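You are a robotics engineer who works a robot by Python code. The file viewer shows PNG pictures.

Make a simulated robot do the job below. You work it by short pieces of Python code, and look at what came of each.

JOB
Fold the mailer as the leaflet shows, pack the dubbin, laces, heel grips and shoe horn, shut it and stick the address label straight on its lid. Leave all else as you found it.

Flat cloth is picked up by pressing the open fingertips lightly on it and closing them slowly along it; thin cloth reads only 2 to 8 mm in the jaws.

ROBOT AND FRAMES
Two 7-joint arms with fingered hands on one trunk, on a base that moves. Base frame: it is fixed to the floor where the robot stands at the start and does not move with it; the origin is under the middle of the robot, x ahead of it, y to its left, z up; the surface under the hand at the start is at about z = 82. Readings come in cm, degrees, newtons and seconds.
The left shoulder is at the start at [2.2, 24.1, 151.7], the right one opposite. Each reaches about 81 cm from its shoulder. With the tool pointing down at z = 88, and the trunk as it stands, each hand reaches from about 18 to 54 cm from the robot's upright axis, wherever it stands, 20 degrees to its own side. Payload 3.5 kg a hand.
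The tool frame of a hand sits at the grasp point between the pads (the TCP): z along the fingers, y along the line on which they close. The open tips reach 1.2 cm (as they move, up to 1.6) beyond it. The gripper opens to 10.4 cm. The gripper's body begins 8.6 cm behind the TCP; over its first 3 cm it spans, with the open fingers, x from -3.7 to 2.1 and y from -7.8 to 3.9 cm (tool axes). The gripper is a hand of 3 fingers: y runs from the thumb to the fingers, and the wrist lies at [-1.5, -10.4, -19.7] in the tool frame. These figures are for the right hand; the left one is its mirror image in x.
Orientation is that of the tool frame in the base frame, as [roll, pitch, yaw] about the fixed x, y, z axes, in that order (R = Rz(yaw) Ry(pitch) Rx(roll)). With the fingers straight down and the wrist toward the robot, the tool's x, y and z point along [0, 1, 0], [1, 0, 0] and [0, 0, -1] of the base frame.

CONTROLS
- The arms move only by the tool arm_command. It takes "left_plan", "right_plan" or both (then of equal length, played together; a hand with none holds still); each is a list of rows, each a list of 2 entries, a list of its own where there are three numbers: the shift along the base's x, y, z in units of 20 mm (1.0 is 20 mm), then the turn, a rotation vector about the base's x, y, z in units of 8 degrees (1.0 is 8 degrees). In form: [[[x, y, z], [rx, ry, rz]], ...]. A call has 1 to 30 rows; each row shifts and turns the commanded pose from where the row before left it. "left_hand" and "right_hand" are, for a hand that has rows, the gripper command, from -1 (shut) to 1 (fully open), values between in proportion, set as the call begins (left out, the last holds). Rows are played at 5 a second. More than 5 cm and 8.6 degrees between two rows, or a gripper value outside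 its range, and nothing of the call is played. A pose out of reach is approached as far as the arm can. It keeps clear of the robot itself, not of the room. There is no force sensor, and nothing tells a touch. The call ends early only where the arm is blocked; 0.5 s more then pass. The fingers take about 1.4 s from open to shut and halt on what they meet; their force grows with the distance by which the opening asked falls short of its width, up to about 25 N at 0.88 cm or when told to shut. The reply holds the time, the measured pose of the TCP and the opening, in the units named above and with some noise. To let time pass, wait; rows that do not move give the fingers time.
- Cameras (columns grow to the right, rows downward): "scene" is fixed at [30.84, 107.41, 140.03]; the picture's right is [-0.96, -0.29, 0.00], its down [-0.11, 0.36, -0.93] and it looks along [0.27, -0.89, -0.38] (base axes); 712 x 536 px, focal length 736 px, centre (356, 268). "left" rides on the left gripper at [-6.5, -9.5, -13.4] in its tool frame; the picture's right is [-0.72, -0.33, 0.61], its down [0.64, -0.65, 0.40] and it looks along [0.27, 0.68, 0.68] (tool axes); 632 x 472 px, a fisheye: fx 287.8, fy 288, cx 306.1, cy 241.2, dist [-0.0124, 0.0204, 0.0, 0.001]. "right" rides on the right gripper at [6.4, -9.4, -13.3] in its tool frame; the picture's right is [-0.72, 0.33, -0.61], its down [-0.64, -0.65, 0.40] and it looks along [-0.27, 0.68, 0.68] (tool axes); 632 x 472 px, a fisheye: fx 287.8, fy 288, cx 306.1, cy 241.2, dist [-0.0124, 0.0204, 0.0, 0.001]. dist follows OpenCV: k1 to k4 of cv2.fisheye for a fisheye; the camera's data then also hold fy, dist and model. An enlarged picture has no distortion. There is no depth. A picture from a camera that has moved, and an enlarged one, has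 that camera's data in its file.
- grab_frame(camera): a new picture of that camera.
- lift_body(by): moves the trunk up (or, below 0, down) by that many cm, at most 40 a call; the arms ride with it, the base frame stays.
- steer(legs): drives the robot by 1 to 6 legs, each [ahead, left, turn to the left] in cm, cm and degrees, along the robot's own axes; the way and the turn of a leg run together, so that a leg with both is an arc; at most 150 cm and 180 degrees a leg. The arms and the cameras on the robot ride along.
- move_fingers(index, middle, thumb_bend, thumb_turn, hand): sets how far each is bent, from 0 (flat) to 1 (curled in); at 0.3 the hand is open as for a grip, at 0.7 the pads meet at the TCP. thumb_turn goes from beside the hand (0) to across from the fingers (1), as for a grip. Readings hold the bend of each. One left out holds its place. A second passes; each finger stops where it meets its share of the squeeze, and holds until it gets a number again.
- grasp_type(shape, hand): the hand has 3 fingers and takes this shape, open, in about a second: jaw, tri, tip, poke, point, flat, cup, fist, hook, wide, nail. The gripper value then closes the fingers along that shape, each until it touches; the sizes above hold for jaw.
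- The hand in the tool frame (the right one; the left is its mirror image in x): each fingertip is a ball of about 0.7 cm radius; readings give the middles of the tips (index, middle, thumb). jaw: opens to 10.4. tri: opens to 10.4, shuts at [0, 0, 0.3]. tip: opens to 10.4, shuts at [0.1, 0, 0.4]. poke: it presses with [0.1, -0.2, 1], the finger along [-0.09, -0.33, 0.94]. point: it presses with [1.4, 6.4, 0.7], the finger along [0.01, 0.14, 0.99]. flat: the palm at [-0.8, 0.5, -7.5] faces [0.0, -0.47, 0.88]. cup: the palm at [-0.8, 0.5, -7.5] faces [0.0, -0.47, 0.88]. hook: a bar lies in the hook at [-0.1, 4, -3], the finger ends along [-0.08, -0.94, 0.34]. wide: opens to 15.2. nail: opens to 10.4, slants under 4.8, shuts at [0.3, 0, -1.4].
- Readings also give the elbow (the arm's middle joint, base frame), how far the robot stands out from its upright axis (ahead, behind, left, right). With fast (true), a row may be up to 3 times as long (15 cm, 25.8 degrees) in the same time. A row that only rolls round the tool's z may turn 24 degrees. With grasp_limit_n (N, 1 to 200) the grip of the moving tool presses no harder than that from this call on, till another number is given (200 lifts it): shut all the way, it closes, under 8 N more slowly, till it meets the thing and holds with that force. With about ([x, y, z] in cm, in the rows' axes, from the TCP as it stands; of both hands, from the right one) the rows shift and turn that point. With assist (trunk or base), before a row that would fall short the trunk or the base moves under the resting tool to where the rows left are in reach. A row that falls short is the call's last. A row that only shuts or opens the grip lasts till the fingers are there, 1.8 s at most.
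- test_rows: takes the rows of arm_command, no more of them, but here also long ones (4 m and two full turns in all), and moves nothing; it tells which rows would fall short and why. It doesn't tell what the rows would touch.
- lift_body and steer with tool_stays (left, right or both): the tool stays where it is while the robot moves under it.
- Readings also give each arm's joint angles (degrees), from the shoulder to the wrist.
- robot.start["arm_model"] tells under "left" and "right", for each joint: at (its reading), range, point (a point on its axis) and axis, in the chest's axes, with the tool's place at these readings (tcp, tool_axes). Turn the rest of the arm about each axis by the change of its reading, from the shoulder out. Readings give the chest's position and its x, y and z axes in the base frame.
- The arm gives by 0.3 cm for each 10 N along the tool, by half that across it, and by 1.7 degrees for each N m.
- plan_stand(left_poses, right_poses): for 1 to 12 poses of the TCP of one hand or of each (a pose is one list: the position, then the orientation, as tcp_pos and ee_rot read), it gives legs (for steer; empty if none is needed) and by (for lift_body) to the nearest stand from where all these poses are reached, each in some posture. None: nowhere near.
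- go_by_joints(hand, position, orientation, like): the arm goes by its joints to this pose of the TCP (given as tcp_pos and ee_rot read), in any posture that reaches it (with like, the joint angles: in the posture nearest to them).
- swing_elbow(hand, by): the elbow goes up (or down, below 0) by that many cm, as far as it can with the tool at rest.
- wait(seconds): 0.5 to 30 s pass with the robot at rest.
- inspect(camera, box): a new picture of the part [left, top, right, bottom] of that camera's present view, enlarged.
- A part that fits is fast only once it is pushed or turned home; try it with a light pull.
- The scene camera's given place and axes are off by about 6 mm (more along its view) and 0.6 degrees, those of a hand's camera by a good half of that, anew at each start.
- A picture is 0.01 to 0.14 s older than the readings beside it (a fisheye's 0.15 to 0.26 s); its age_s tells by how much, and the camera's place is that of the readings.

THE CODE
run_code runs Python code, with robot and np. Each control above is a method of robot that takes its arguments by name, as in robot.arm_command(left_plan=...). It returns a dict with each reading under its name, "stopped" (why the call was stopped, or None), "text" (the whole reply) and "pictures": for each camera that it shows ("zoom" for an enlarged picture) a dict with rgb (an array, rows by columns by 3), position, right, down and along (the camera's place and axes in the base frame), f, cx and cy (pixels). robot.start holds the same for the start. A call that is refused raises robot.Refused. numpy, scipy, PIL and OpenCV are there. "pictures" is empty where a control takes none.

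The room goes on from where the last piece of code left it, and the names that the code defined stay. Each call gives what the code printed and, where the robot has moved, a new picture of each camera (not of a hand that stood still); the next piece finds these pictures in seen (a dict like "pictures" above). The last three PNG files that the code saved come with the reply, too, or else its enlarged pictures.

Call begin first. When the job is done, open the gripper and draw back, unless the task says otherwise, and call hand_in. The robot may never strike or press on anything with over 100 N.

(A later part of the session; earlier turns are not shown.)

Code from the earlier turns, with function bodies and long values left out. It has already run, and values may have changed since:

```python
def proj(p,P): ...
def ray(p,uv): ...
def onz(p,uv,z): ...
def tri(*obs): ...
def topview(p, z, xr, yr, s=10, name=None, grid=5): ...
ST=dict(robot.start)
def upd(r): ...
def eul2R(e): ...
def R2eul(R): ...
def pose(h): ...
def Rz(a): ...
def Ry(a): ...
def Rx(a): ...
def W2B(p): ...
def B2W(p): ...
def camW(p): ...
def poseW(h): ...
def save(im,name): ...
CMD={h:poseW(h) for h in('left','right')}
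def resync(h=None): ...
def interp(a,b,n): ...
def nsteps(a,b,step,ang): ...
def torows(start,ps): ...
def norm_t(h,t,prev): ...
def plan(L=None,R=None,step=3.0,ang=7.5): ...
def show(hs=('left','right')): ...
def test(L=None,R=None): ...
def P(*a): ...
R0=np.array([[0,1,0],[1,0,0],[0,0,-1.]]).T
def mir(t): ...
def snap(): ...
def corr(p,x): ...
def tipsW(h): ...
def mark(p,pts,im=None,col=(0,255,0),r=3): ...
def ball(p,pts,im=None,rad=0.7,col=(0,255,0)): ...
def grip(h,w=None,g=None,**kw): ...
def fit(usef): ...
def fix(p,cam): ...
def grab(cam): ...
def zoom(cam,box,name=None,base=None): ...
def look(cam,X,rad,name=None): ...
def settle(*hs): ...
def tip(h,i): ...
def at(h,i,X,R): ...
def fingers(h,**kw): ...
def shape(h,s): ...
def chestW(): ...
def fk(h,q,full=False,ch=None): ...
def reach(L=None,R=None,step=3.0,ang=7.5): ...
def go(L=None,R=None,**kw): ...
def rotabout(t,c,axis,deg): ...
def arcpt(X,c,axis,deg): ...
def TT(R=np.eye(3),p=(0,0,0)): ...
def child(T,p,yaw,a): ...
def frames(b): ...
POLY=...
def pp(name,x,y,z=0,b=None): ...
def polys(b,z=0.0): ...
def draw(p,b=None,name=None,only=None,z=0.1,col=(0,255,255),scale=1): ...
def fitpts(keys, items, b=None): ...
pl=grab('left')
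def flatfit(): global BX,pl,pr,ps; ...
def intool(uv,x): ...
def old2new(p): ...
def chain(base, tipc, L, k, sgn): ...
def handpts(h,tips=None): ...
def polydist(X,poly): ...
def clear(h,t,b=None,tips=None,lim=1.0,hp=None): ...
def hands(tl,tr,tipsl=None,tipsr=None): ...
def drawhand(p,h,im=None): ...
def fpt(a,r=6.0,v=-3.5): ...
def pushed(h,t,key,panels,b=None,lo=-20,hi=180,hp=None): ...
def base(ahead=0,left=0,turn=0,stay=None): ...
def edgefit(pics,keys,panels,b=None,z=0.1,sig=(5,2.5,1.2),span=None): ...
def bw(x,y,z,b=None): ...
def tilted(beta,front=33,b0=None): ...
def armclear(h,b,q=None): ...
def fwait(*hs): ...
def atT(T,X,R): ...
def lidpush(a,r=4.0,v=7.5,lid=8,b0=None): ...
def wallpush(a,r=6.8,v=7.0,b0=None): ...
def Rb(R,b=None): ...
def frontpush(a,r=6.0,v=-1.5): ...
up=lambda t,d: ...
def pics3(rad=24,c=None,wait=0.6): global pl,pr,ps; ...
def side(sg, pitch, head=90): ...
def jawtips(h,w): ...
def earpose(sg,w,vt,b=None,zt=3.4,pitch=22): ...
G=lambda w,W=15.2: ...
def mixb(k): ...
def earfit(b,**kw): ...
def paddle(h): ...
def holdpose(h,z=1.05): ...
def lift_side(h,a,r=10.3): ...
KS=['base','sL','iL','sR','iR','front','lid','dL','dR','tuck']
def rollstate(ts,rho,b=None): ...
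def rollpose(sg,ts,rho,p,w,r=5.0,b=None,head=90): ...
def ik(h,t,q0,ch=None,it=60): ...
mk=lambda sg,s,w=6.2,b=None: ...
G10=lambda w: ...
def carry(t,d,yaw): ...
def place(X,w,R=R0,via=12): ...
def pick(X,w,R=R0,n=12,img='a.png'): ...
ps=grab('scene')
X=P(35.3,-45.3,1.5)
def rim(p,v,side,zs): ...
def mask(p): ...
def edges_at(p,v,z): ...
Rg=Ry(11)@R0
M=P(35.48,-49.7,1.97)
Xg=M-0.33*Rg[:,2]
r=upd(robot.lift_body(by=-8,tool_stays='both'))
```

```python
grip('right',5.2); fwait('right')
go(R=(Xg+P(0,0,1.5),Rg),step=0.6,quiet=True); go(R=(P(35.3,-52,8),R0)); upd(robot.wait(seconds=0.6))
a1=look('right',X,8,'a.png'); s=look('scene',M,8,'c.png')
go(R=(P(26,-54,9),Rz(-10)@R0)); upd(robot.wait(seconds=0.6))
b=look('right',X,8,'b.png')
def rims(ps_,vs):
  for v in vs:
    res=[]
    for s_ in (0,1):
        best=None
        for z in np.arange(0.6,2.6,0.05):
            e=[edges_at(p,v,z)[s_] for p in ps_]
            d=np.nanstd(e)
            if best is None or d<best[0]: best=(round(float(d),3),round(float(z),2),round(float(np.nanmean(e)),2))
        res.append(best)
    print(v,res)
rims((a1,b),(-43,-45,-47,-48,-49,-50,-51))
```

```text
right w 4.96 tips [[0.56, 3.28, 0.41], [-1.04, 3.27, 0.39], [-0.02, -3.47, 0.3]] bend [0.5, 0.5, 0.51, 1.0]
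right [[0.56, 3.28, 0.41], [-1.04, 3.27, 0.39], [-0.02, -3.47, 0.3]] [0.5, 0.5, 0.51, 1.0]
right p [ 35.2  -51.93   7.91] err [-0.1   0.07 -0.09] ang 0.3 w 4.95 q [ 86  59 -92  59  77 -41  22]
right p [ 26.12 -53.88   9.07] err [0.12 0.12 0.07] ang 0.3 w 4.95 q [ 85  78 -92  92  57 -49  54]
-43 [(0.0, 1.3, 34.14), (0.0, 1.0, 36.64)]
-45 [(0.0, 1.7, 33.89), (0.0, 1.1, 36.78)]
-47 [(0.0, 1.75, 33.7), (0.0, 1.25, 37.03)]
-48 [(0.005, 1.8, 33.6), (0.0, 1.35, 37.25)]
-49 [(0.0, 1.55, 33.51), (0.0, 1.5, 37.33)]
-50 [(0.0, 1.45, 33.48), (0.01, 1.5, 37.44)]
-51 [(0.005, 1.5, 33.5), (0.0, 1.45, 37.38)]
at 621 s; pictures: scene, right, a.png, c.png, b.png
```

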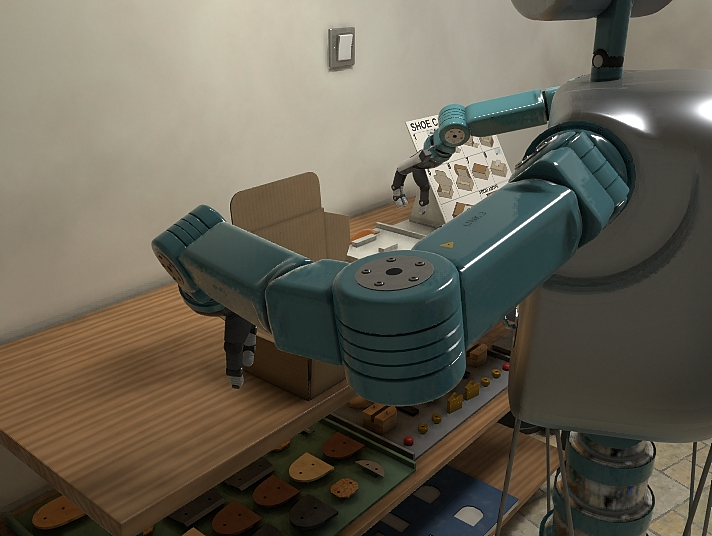

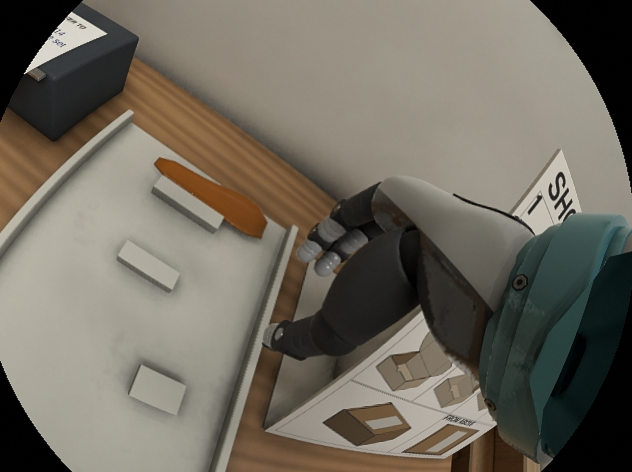

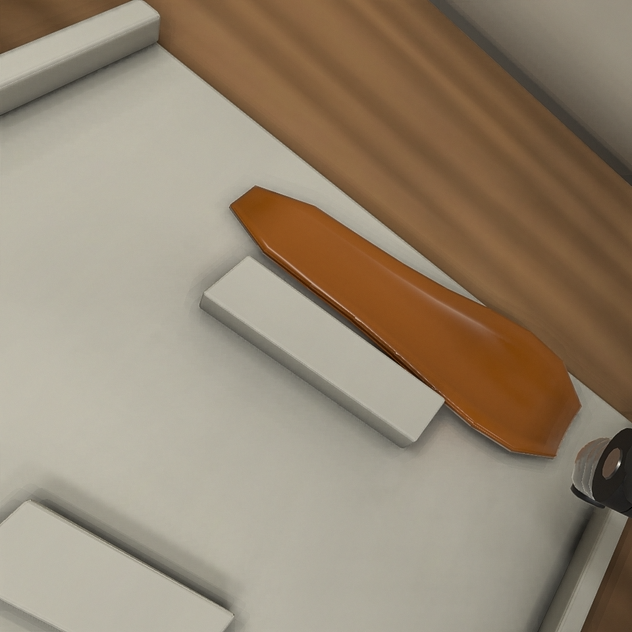

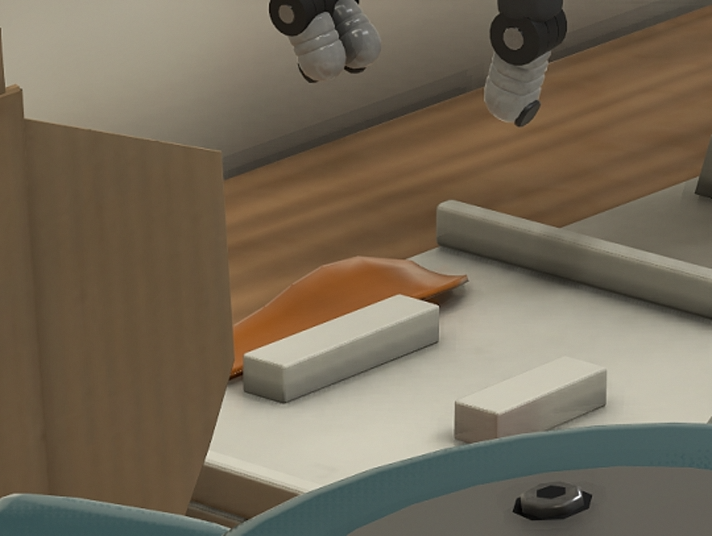

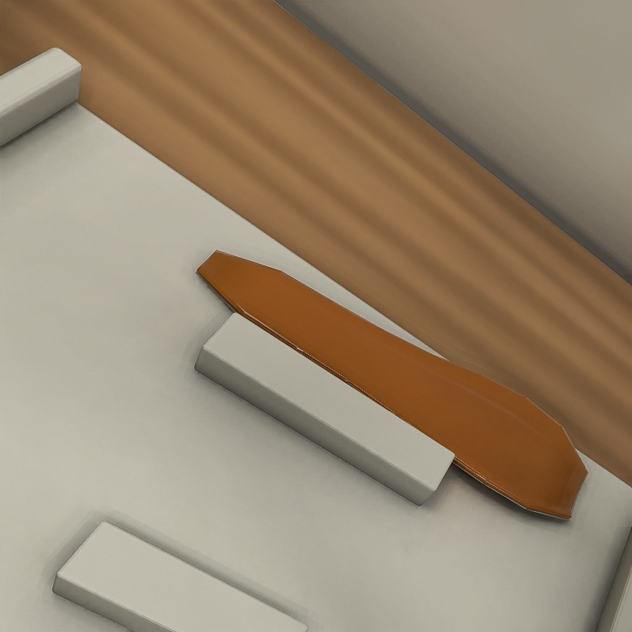

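```python
print('riser',tri((a1,(444,400)),(b,(454,457))),tri((a1,(415,442)),(b,(432,490))),'tray corner',tri((a1,(159,43)),(b,(78,101))))
print('ends',tri((a1,(230,206)),(b,(196,271))),tri((a1,(556,456)),(b,(570,516))),tri((a1,(581,406)),(b,(588,472))))
Xg=P(35.45,-50.0,1.85); M=Xg.copy()
go(R=[(Xg+P(0,0,6),R0),(Xg+P(0,0,2.0),R0)],gr=G10(5.2)); settle('right'); 
go(R=(Xg,R0),step=0.5); print(tipsW('right'))
a=look('right',M,6,'a.png'); b=look('scene',M,8,'b.png')
```

```text
riser (array([ 33.55, -48.66,   1.66]), array([0.04, 0.04])) (array([ 31.94, -48.57,   1.86]), array([0.01, 0.01])) tray corner (array([ 38.  , -35.04,   0.68]), array([0.03, 0.03]))
ends (array([ 35.02, -40.08,   0.75]), array([0.03, 0.03])) (array([ 34.32, -53.03,   1.28]), array([0., 0.])) (array([ 36.42, -53.04,   1.27]), array([0.03, 0.03]))
right p [ 35.42 -49.81   3.81] err [-0.03  0.19 -0.04] ang 0.3 w 4.95 q [ 80  55 -91  56  74 -38  26]
right p [ 35.42 -49.98   3.73] err [-0.03  0.02 -0.12] ang 0.4 w 4.95 q [ 80  55 -91  56  75 -37  25]
right p [ 35.49 -50.11   1.99] err [ 0.04 -0.11  0.14] ang 0.3 w 4.96 q [ 78  53 -90  52  76 -35  24]
[[ 38.77 -49.55   1.6 ]
 [ 38.76 -51.15   1.62]
 [ 32.02 -50.12   1.67]]
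at 625 s; pictures: scene, right, a.png, b.png
```

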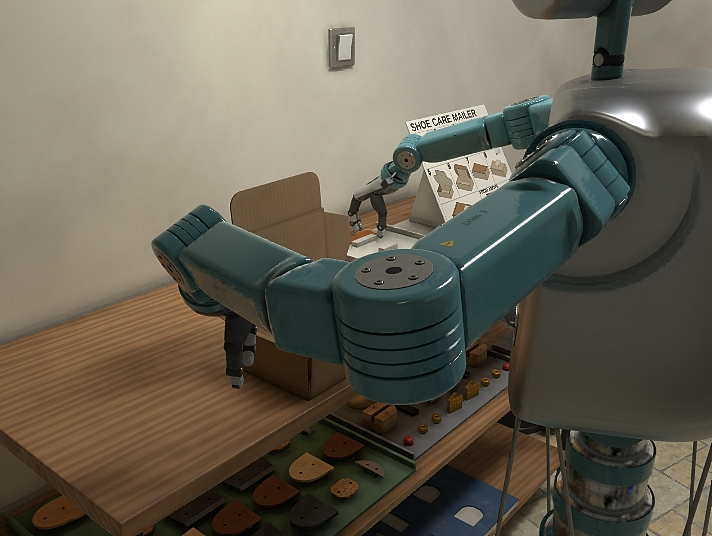

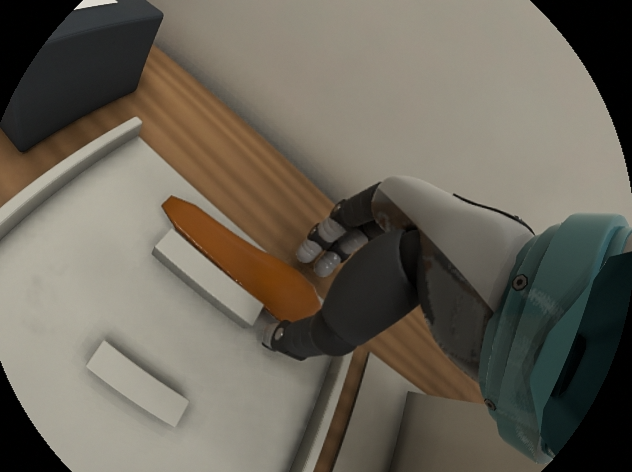

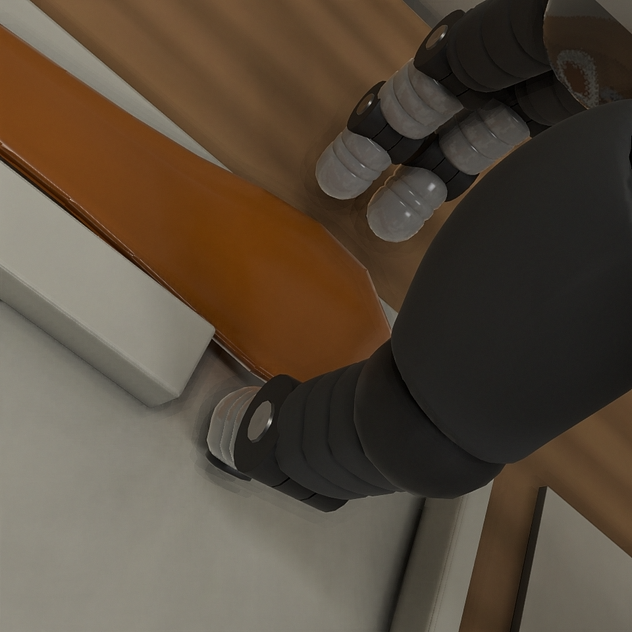

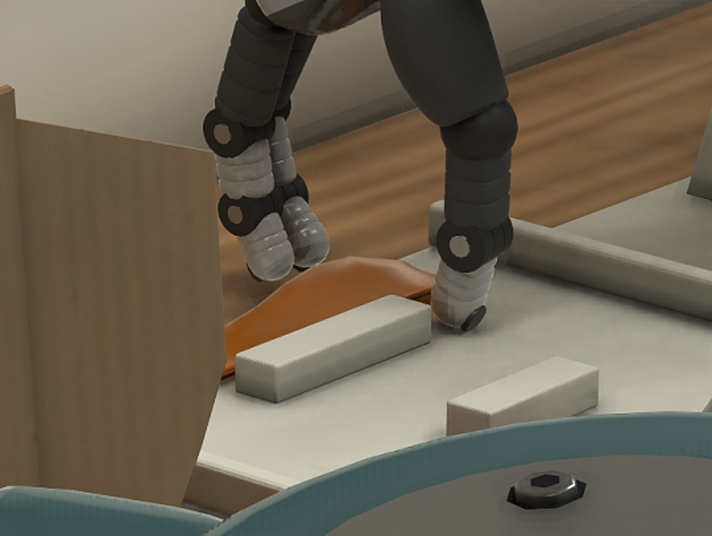

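```python
go(R=(Xg+P(-0.03,0.25,-0.1),R0),step=0.5); print(tipsW('right'))
grip('right',3.2,grasp_limit_n=4); fwait('right'); print(ST['right_width']); print(tipsW('right'))
a=look('right',M,6,'a.png'); b=look('scene',M,8,'b.png')
```

```text
right p [ 35.39 -49.8    1.99] err [-0.03 -0.05  0.24] ang 0.2 w 5.06 q [ 78  53 -90  53  75 -35  24]
[[ 38.67 -49.25   1.59]
 [ 38.65 -50.85   1.6 ]
 [ 32.03 -49.89   1.68]]
right w 3.36 tips [[0.58, 2.24, 0.46], [-1.13, 2.19, 0.39], [0.05, -2.88, 0.28]] bend [0.58, 0.58, 0.55, 1.0]
right [[0.58, 2.24, 0.46], [-1.13, 2.19, 0.39], [0.05, -2.88, 0.28]] [0.59, 0.59, 0.55, 1.0]
3.44
[[ 37.76 -49.19   1.44]
 [ 37.71 -50.9    1.5 ]
 [ 32.64 -49.71   1.61]]
at 628 s; pictures: scene, right, a.png, b.png
```

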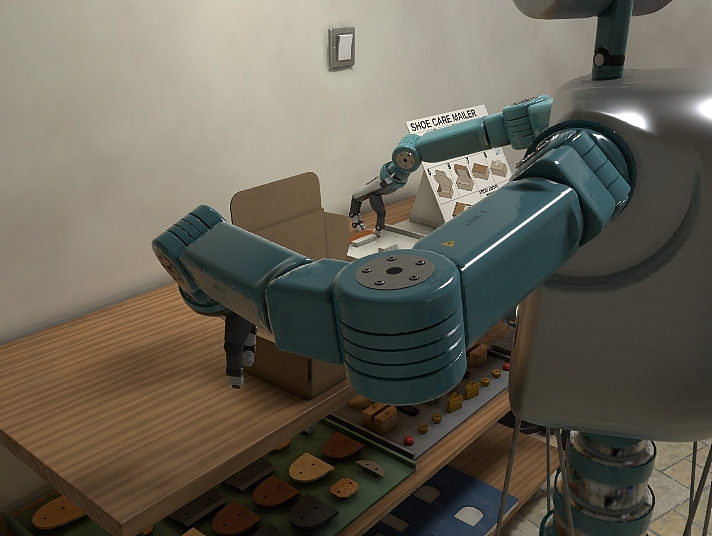

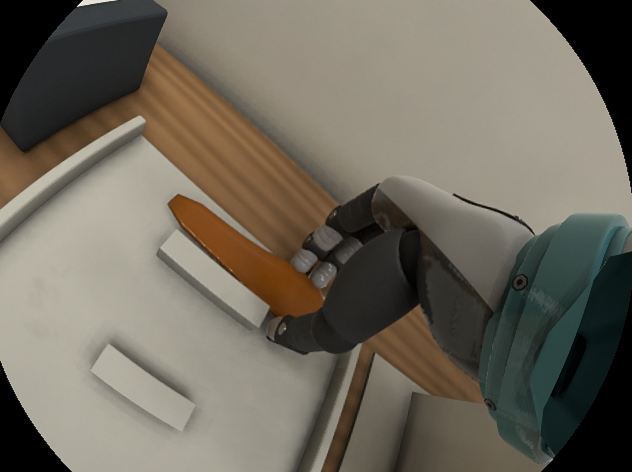

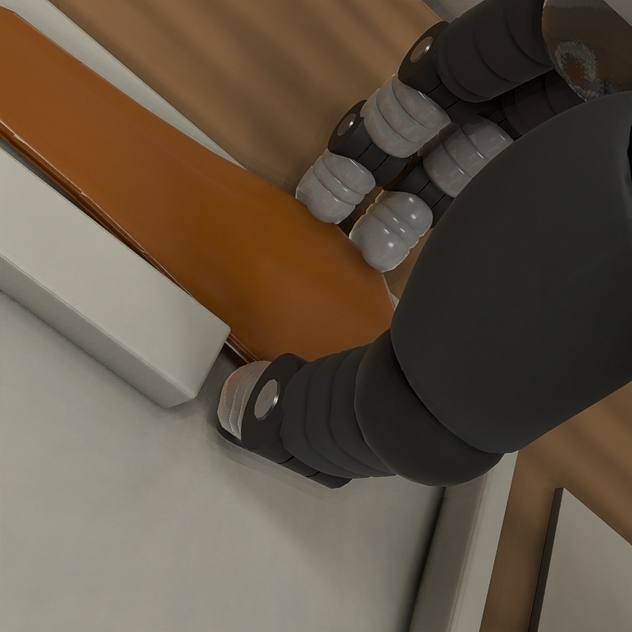

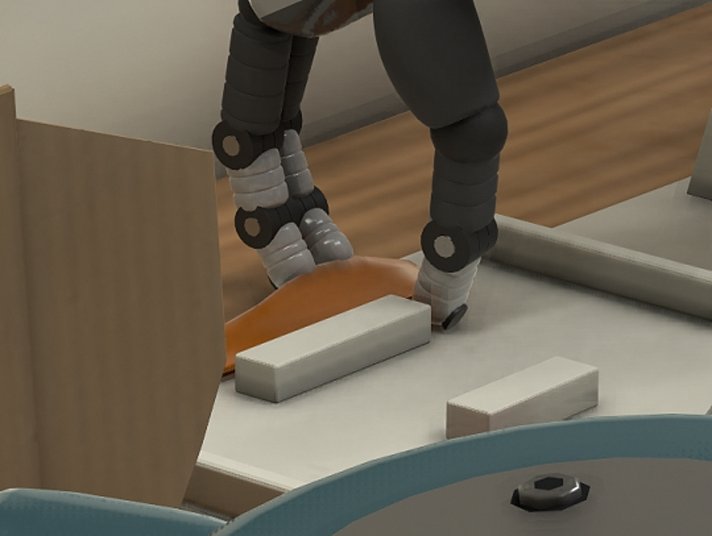

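```python
t=CMD['right'][0] if isinstance(CMD['right'],(tuple,list)) else None
go(R=(P(35.45,-49.75,2.8),R0),step=0.3); print(ST['right_width'])
look('scene',M,8,'a.png')
go(R=(P(35.45,-49.75,4.5),R0),step=0.5); print(ST['right_width'],tipsW('right'))
a=look('right',M+P(0,2,2),8,'c.png'); b=look('scene',M,8,'b.png')
```

```text
right p [ 35.67 -49.6    2.71] err [ 0.22  0.15 -0.09] ang 0.2 w 3.42 q [ 79  54 -90  54  75 -36  25]
3.42
right p [ 35.54 -49.73   4.46] err [ 0.09  0.02 -0.04] ang 0.3 w 3.42 q [ 80  55 -90  56  74 -38  26]
3.42 [[ 37.78 -49.15   4.01]
 [ 37.7  -50.96   4.01]
 [ 32.71 -49.81   4.16]]
at 630 s; pictures: scene, right, a.png, c.png, b.png
```

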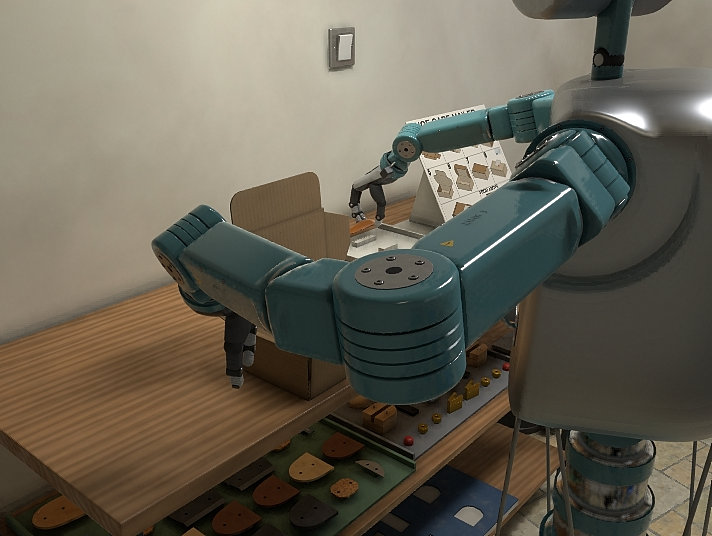

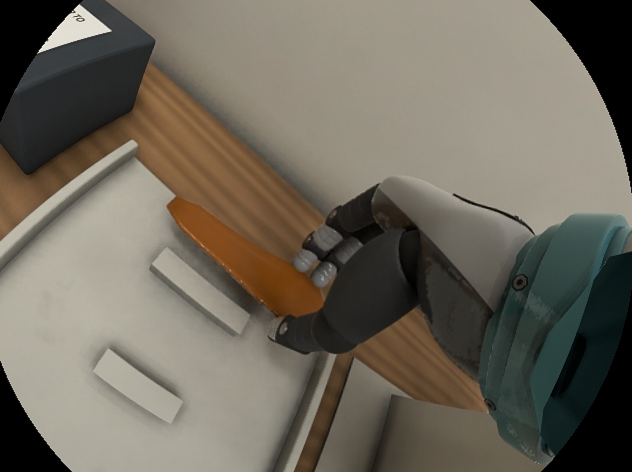

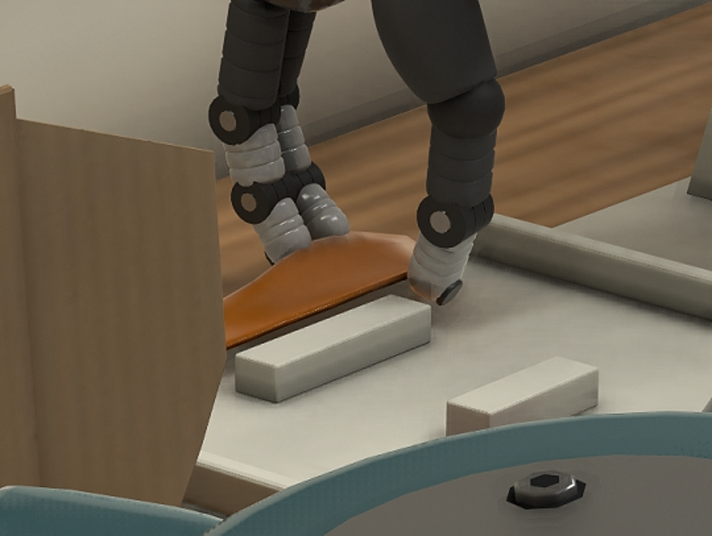

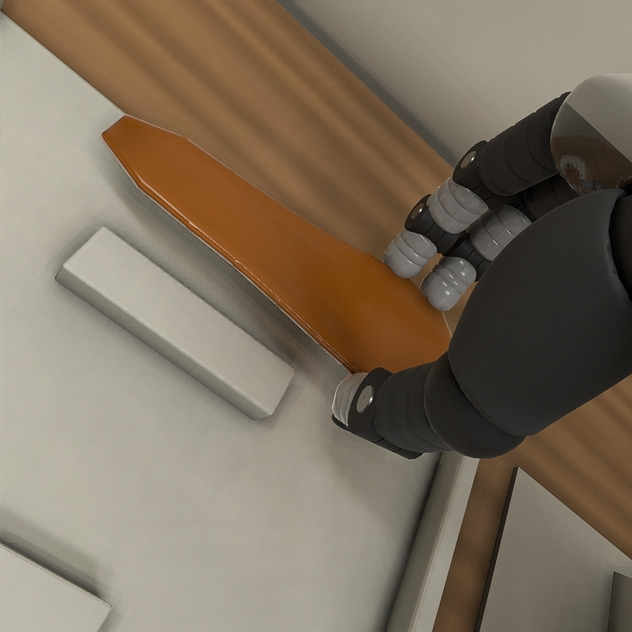

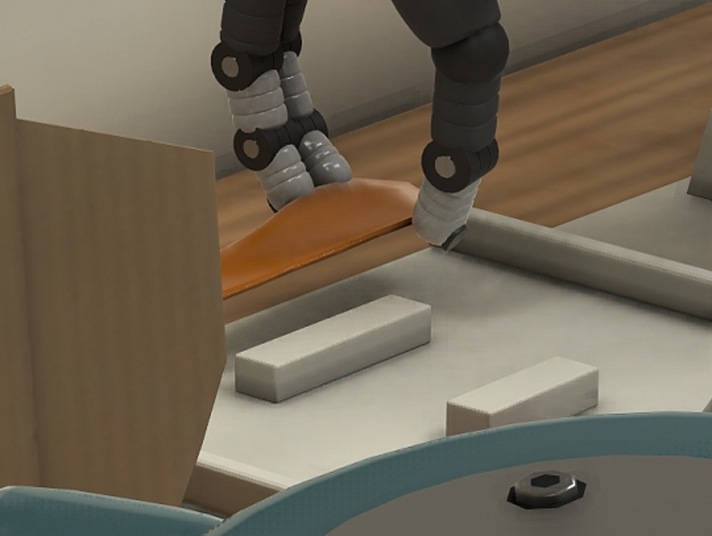

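```python
go(R=[(P(35.45,-49.75,5.5),R0),(P(26,-49,5.5),R0)],step=1.2); print(ST['right_width'])
r=upd(robot.lift_body(by=8,tool_stays='both')); print(r['stopped']); resync(); show()
look('right',poseW('right')[0]+P(0,3,0),9,'a.png')
Xp=bw(-0.6,-4.0,3.4); print(Xp)
print(reach(None,[(P(12,-45,6),R0),(P(3.5,-36,12),R0),(P(Xp[0],Xp[1],12),R0),(Xp,R0)]))
```

```text
right p [ 25.99 -49.04   5.47] err [-0.01 -0.04 -0.03] ang 0.4 w 3.41 q [ 81  74 -93  92  55 -43  51]
3.41
None
left p [-5.89 26.09 13.07] err [0. 0. 0.] ang 0.0 w 3.43 q [ 46  73 -56 101 104 -53 -52]
right p [ 26.02 -48.91   5.48] err [0. 0. 0.] ang 0.0 w 3.41 q [ 73  64 -99  78  51 -32  56]
[ 3.24 -4.02  3.4 ]
every row is in reach
right fingertips at the last pose, as now bent (base frame): [[67.4, 4.6, 85.0], [66.7, 3.0, 85.0], [62.5, 5.9, 85.1]]
at 635 s; pictures: scene, right, a.png
```

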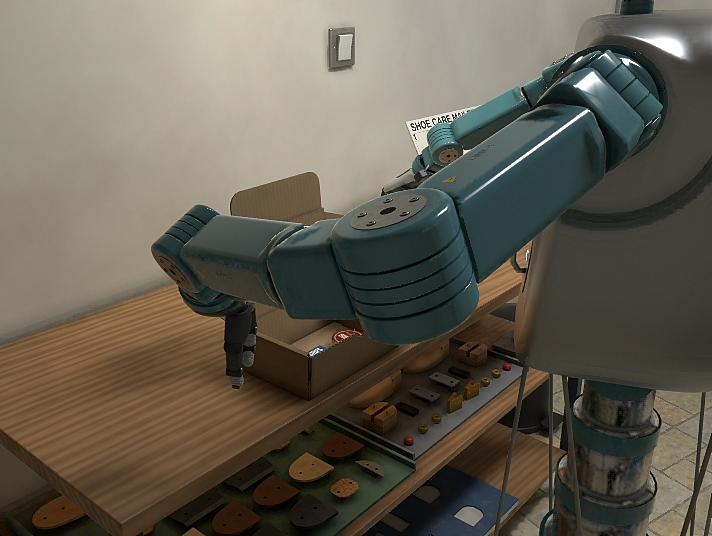

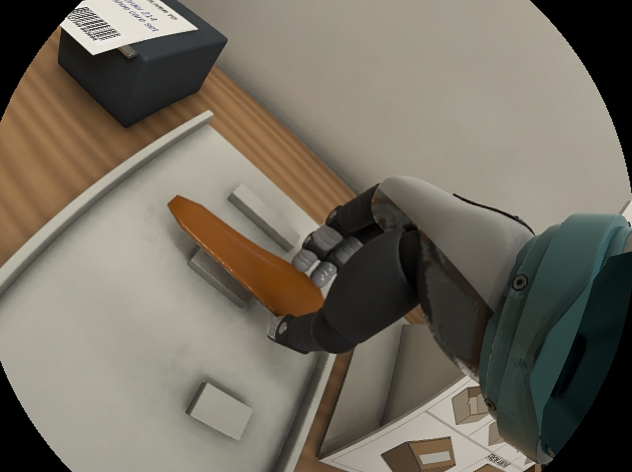

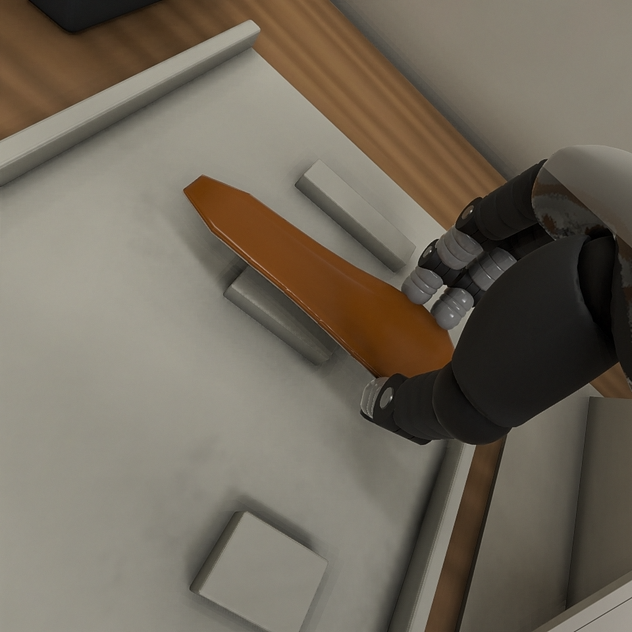

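```python
go(R=[(P(12,-45,6.5),R0),(P(3.5,-34,11),R0),(P(Xp[0],Xp[1],11),R0),(Xp+P(0,0,2.0),R0)],step=1.8); print(ST['right_width']); settle('right')
look('right',bw(0,0,3),11,'a.png'); look('scene',bw(0,0,3),12,'b.png')
```

```text
right p [ 3.33 -4.1   5.37] err [ 0.09 -0.08 -0.03] ang 0.1 w 3.41 q [ 62   7 -94  94  21 -94 105]
3.41
right p [ 3.26 -4.13  5.41] err [ 0.01 -0.11  0.01] ang 0.1 w 3.41 q [ 62   7 -94  94  21 -94 105]
at 644 s; pictures: scene, right, a.png, b.png
```

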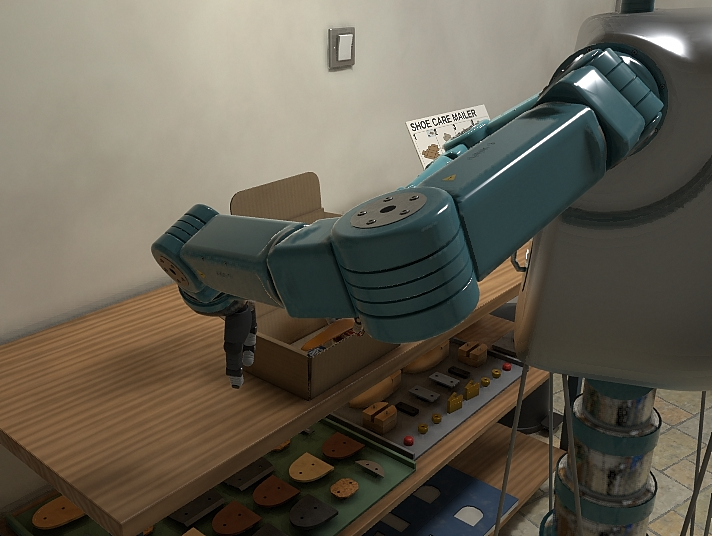

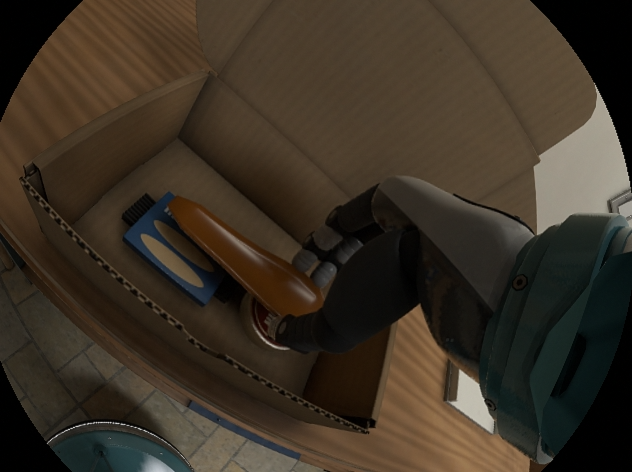

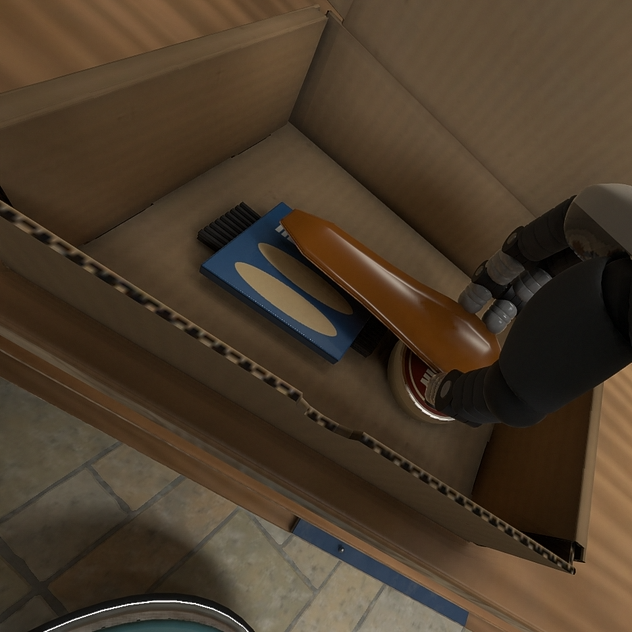

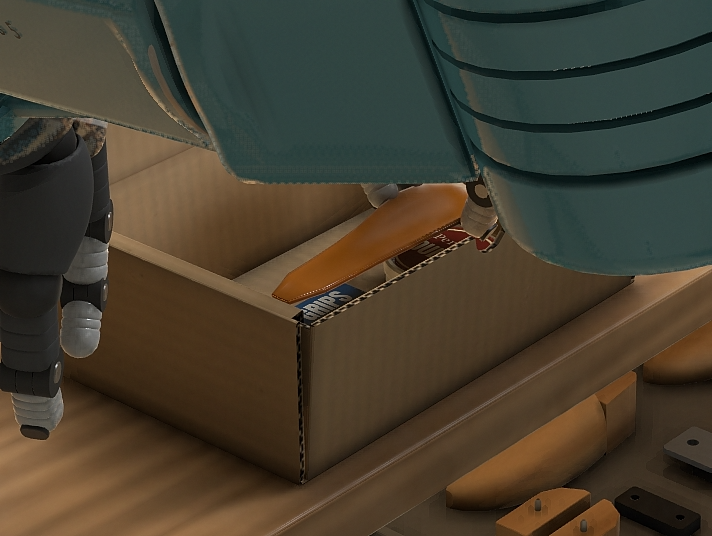

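```python
go(R=(Xp,R0),step=0.6)
grip('right',5.2); fwait('right'); go(R=(Xp+P(0,0,2.5),R0),step=0.8,quiet=True); go(R=(P(Xp[0]-0.5,Xp[1],12),R0))
upd(robot.wait(seconds=0.6))
look('right',bw(0,0,3),13,'a.png'); look('scene',bw(0,0,3),14,'b.png')
```

```text
right p [ 3.06 -4.01  3.38] err [-0.18  0.02 -0.02] ang 0.1 w 3.41 q [ 60   6 -96  90  20 -91 106]
right w 5.13 tips [[0.65, 3.35, 0.35], [-1.12, 3.3, 0.43], [-0.02, -3.38, 0.39]] bend [0.5, 0.5, 0.5, 1.0]
right [[0.65, 3.35, 0.35], [-1.12, 3.3, 0.43], [-0.02, -3.38, 0.39]] [0.5, 0.5, 0.5, 1.0]
right p [ 2.75 -4.07 11.86] err [ 0.01 -0.05 -0.14] ang 0.1 w 5.12 q [  66    7  -89  102   26 -103  104]
at 650 s; pictures: scene, right, a.png, b.png
```

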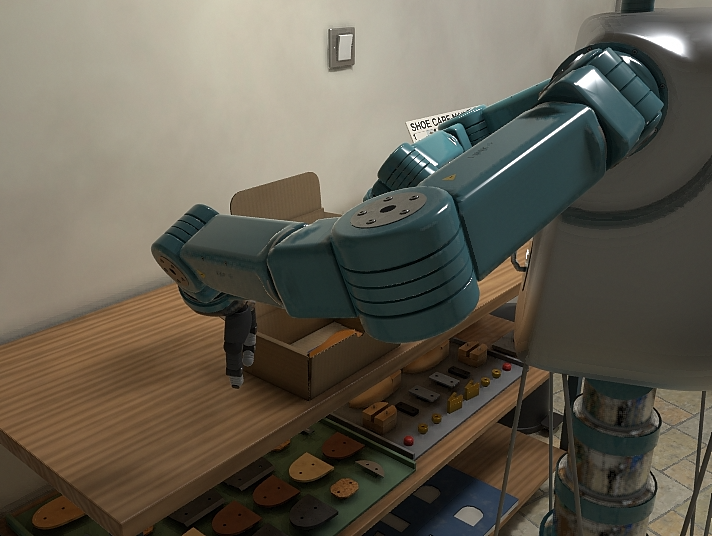

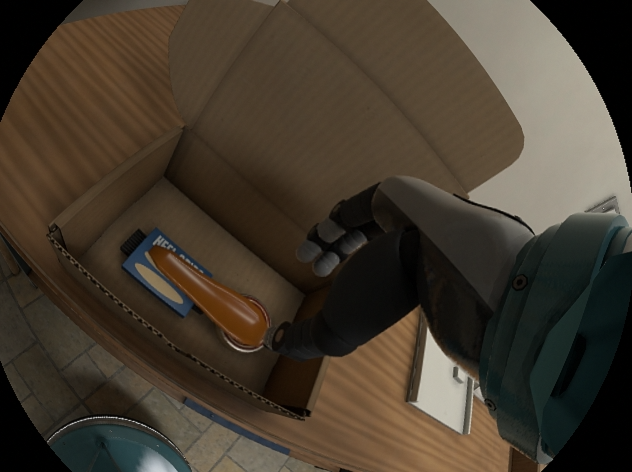

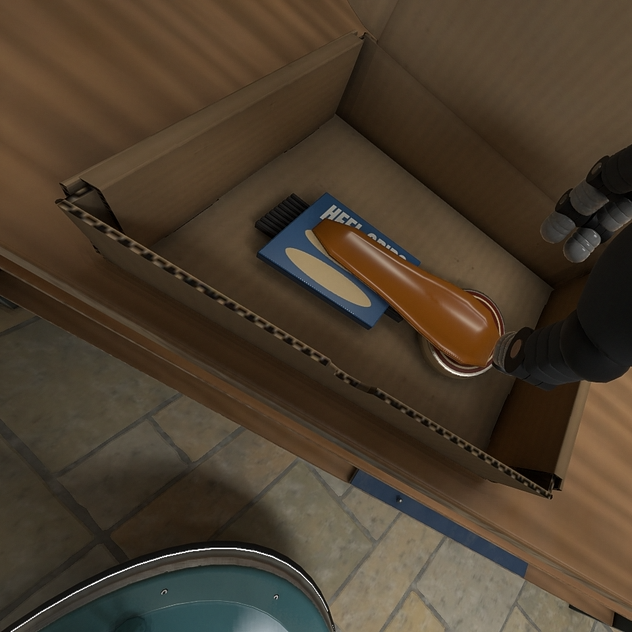

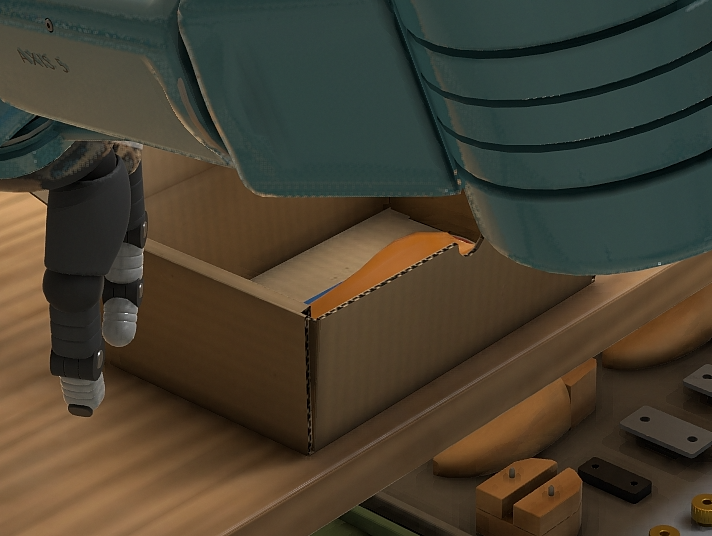

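```python
for k in ('lid','dL','tuck','front','back','eFL','eBL','iL'): print(k,np.round(np.array(POLY[k]),2).tolist())
go(R=[(P(0,-20,13),R0),(P(4,-40,13),R0),(P(8,-48,13),Rz(-30)@R0)])
upd(robot.wait(seconds=0.6)); pr=grab('right'); save(pr['rgb'],'a.png')
```

```text
lid [[0.0, -10.2], [13.95, -10.2], [13.95, 10.2], [0.0, 10.2]]
dL [[0.0, -0.3], [2.0, -0.9], [3.5, -2.0], [5.2, -4.0], [6.4, -6.2], [6.4, -11.1], [0.0, -13.3]]
tuck [[0.0, -9.75], [4.7, -9.75], [6.1, -9.15], [6.7, -7.75], [6.7, 7.75], [6.1, 9.15], [4.7, 9.75], [0.0, 9.75]]
front [[0.0, -10.95], [7.3, -10.95], [7.3, -1.1], [6.5, -0.75], [6.2, 0.0], [6.5, 0.75], [7.3, 1.1], [7.3, 10.95], [0.0, 10.95]]
back [[0.0, -10.95], [7.25, -10.95], [7.25, 10.95], [0.0, 10.95]]
eFL [[0.0, 0.35], [6.75, 0.35], [6.75, 5.55], [4.4, 6.75], [0.0, 7.05]]
eBL [[0.0, -0.35], [6.75, -0.35], [6.75, -5.55], [4.4, -6.75], [0.0, -7.05]]
iL [[0.0, -6.85], [7.2, -6.6], [7.2, -5.0], [7.5, -4.8], [7.5, -2.7], [7.2, -2.5], [7.2, 2.5], [7.5, 2.7], [7.5, 4.8], [7.2, 5.0], [7.2, 6.6], [0.0, 6.85]]
right p [  7.79 -47.92  12.98] err [-0.21  0.08 -0.02] ang 0.4 w 5.11 q [ 63  86 -88 132  30 -77 106]
at 654 s; pictures: scene, right, a.png
```

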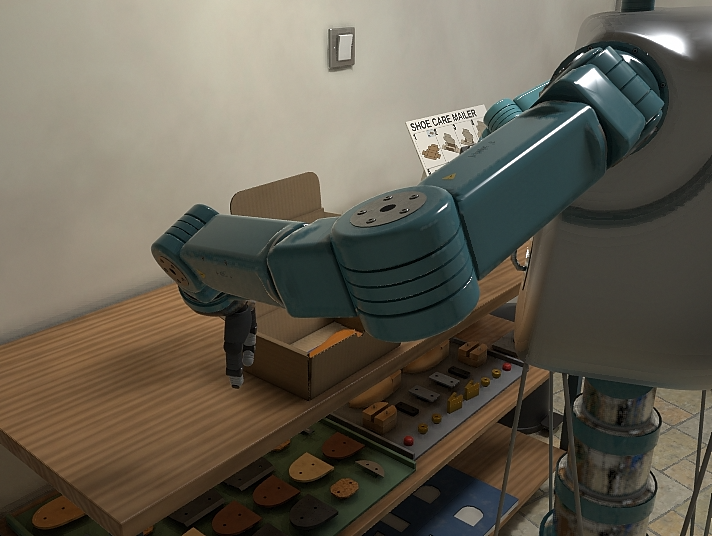

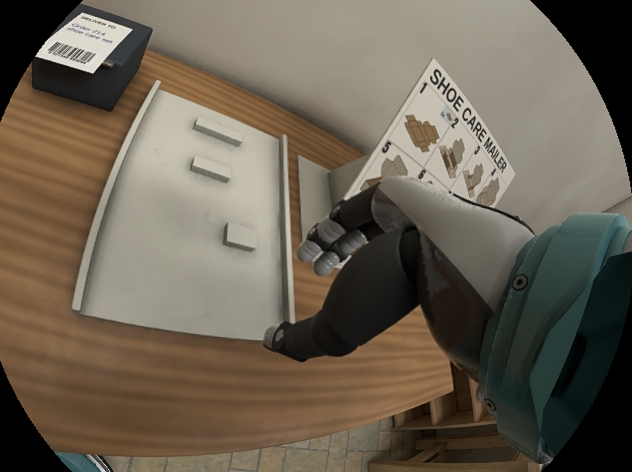

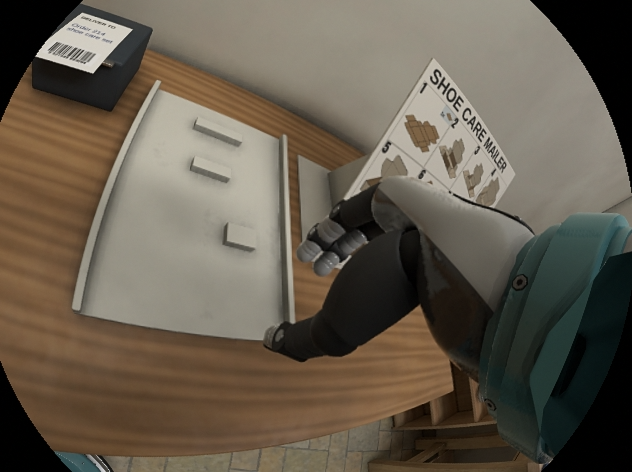

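```python
for t in [(P(6,-45,11),Rz(-75)@R0),(P(8,-45,11),Rz(-70)@Ry(-15)@R0),(P(8,-50,11),Rz(-65)@Ry(-15)@R0),(P(10,-50,11),Rz(-60)@R0)]:
    print(reach(None,t)[:200])
```

```text
every row is in reach
right fingertips at the last pose, as now bent (base frame): [[52.0, -37.3, 92.6], [50.3, -37.1, 92.6], [52.2, -30.6, 92.7]]
every row is in reach
right fingertips at the last pose, as now bent (base frame): [[54.1, -38.0, 93.5], [52.4, -38.0, 93.5], [53.8, -31.5, 91.9]]
every row is in reach
right fingertips at the last pose, as now bent (base frame): [[52.5, -42.6, 93.5], [50.8, -42.7, 93.5], [51.6, -36.1, 91.9]]
every row is in reach
right fingertips at the last pose, as now bent (base frame): [[54.6, -43.3, 92.6], [52.9, -43.5, 92.6], [53.2, -36.7, 92.7]]
at 654 s; pictures: scene
```

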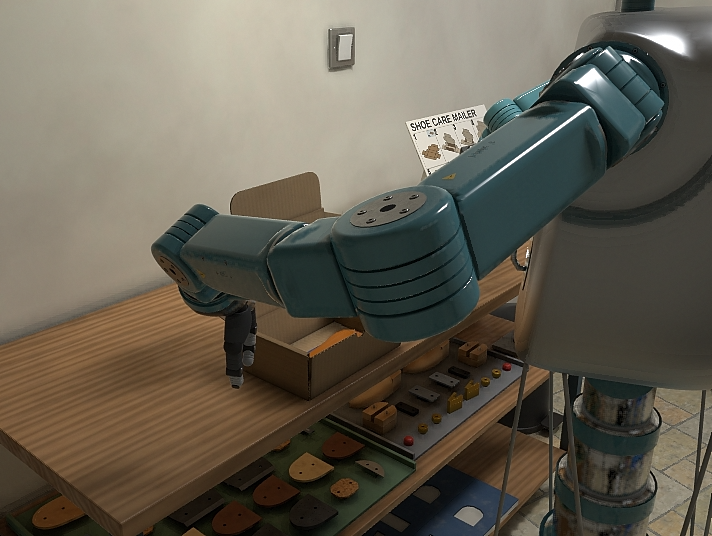

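```python
go(R=(P(6,-47,9),Rz(-80)@R0)); upd(robot.wait(seconds=0.6)); pr=grab('right'); save(pr['rgb'],'a.png')
```

```text
right p [  5.87 -46.99   8.93] err [-0.13  0.01 -0.07] ang 0.2 w 5.11 q [  62   66  -87  119   47 -106  152]
at 657 s; pictures: scene, right, a.png
```

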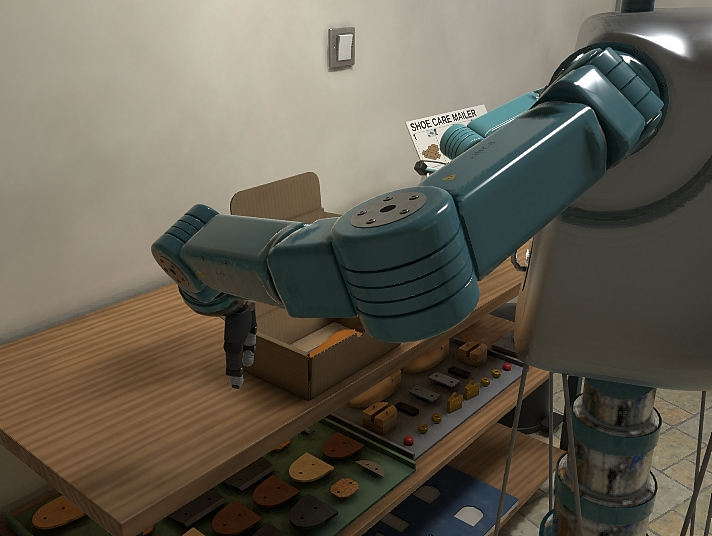

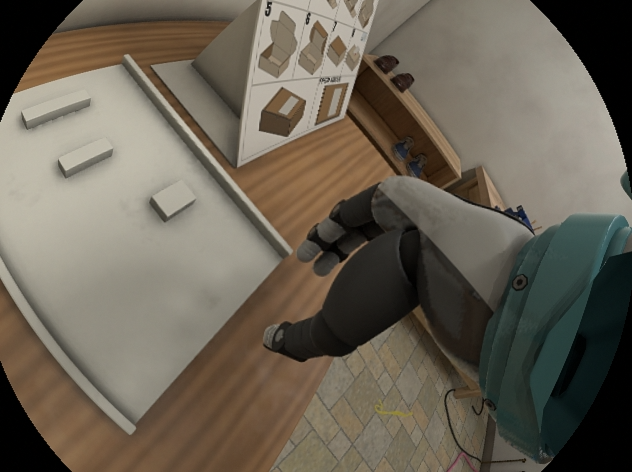

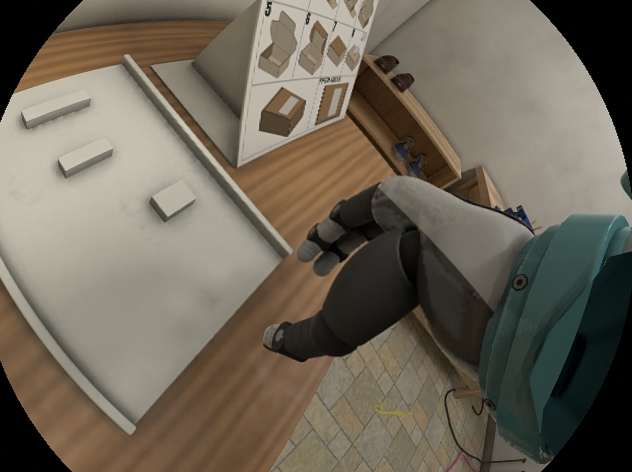

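```python
z=zoom('right',[225,0,390,170],'a.png')
import os; print([f for f in os.listdir('.') if f.endswith('.png')])
```

```text
['a.png', 'c.png', 'm.png', 'b.png']
at 657 s; pictures: a.png
```

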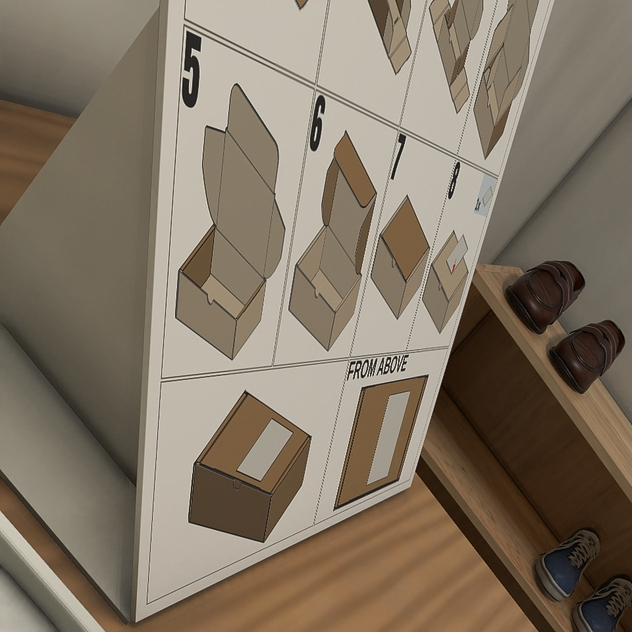

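```python
go(R=[(P(5,-45,13),Rz(-30)@R0),(P(6,-36,15),Rz(20)@R0)])
go(L=(P(-2,30,16),Rz(-30)@R0))
upd(robot.steer(legs=[[-2.1,18,0],[0,0,-15]])); resync(); print('robot',B2W([*ST['robot x, y, heading'][:2],0])[:2],ST['robot x, y, heading'][2]+22.6); show()
print(chestW())
p=pics3(22,bw(3,0,13))
b=edgefit(p,['u','v','yaw','front','back','lid','tuck','dL','dR'],KS)
draw(pl,b,'a.png',only=KS,scale=1.5); draw(pr,b,'b.png',only=KS,scale=1.5); draw(ps,b,'c.png',only=KS,scale=1.3);
```

```text
right p [  6.07 -35.89  15.07] err [0.07 0.11 0.07] ang 0.2 w 5.11 q [ 68  82 -90 137  32 -56  68]
left p [-1.72 29.99 15.99] err [ 0.28 -0.01 -0.01] ang 0.4 w 3.43 q [ 50  72 -56  97  95 -50 -30]
robot [-44.87   0.15] -0.5
left p [ 2.38 35.74 15.95] err [0. 0. 0.] ang 0.0 w 3.43 q [ 50  72 -56  98  94 -50 -30]
right p [ -7.21 -30.    15.06] err [0. 0. 0.] ang 0.0 w 5.11 q [ 68  82 -90 137  32 -56  68]
(array([-42.05,   0.09,  46.3 ]), array([[ 1.  ,  0.01,  0.07],
       [-0.01,  1.  , -0.  ],
       [-0.07, -0.  ,  1.  ]]))
{'u': 3.96, 'v': -0.05, 'yaw': 0.36, 'front': 86.06, 'back': 83.72, 'lid': 1.28, 'tuck': -4.33, 'dL': 0.21, 'dR': -0.0} -0.259
at 664 s; pictures: scene, right, left, a.png, b.png, c.png
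```

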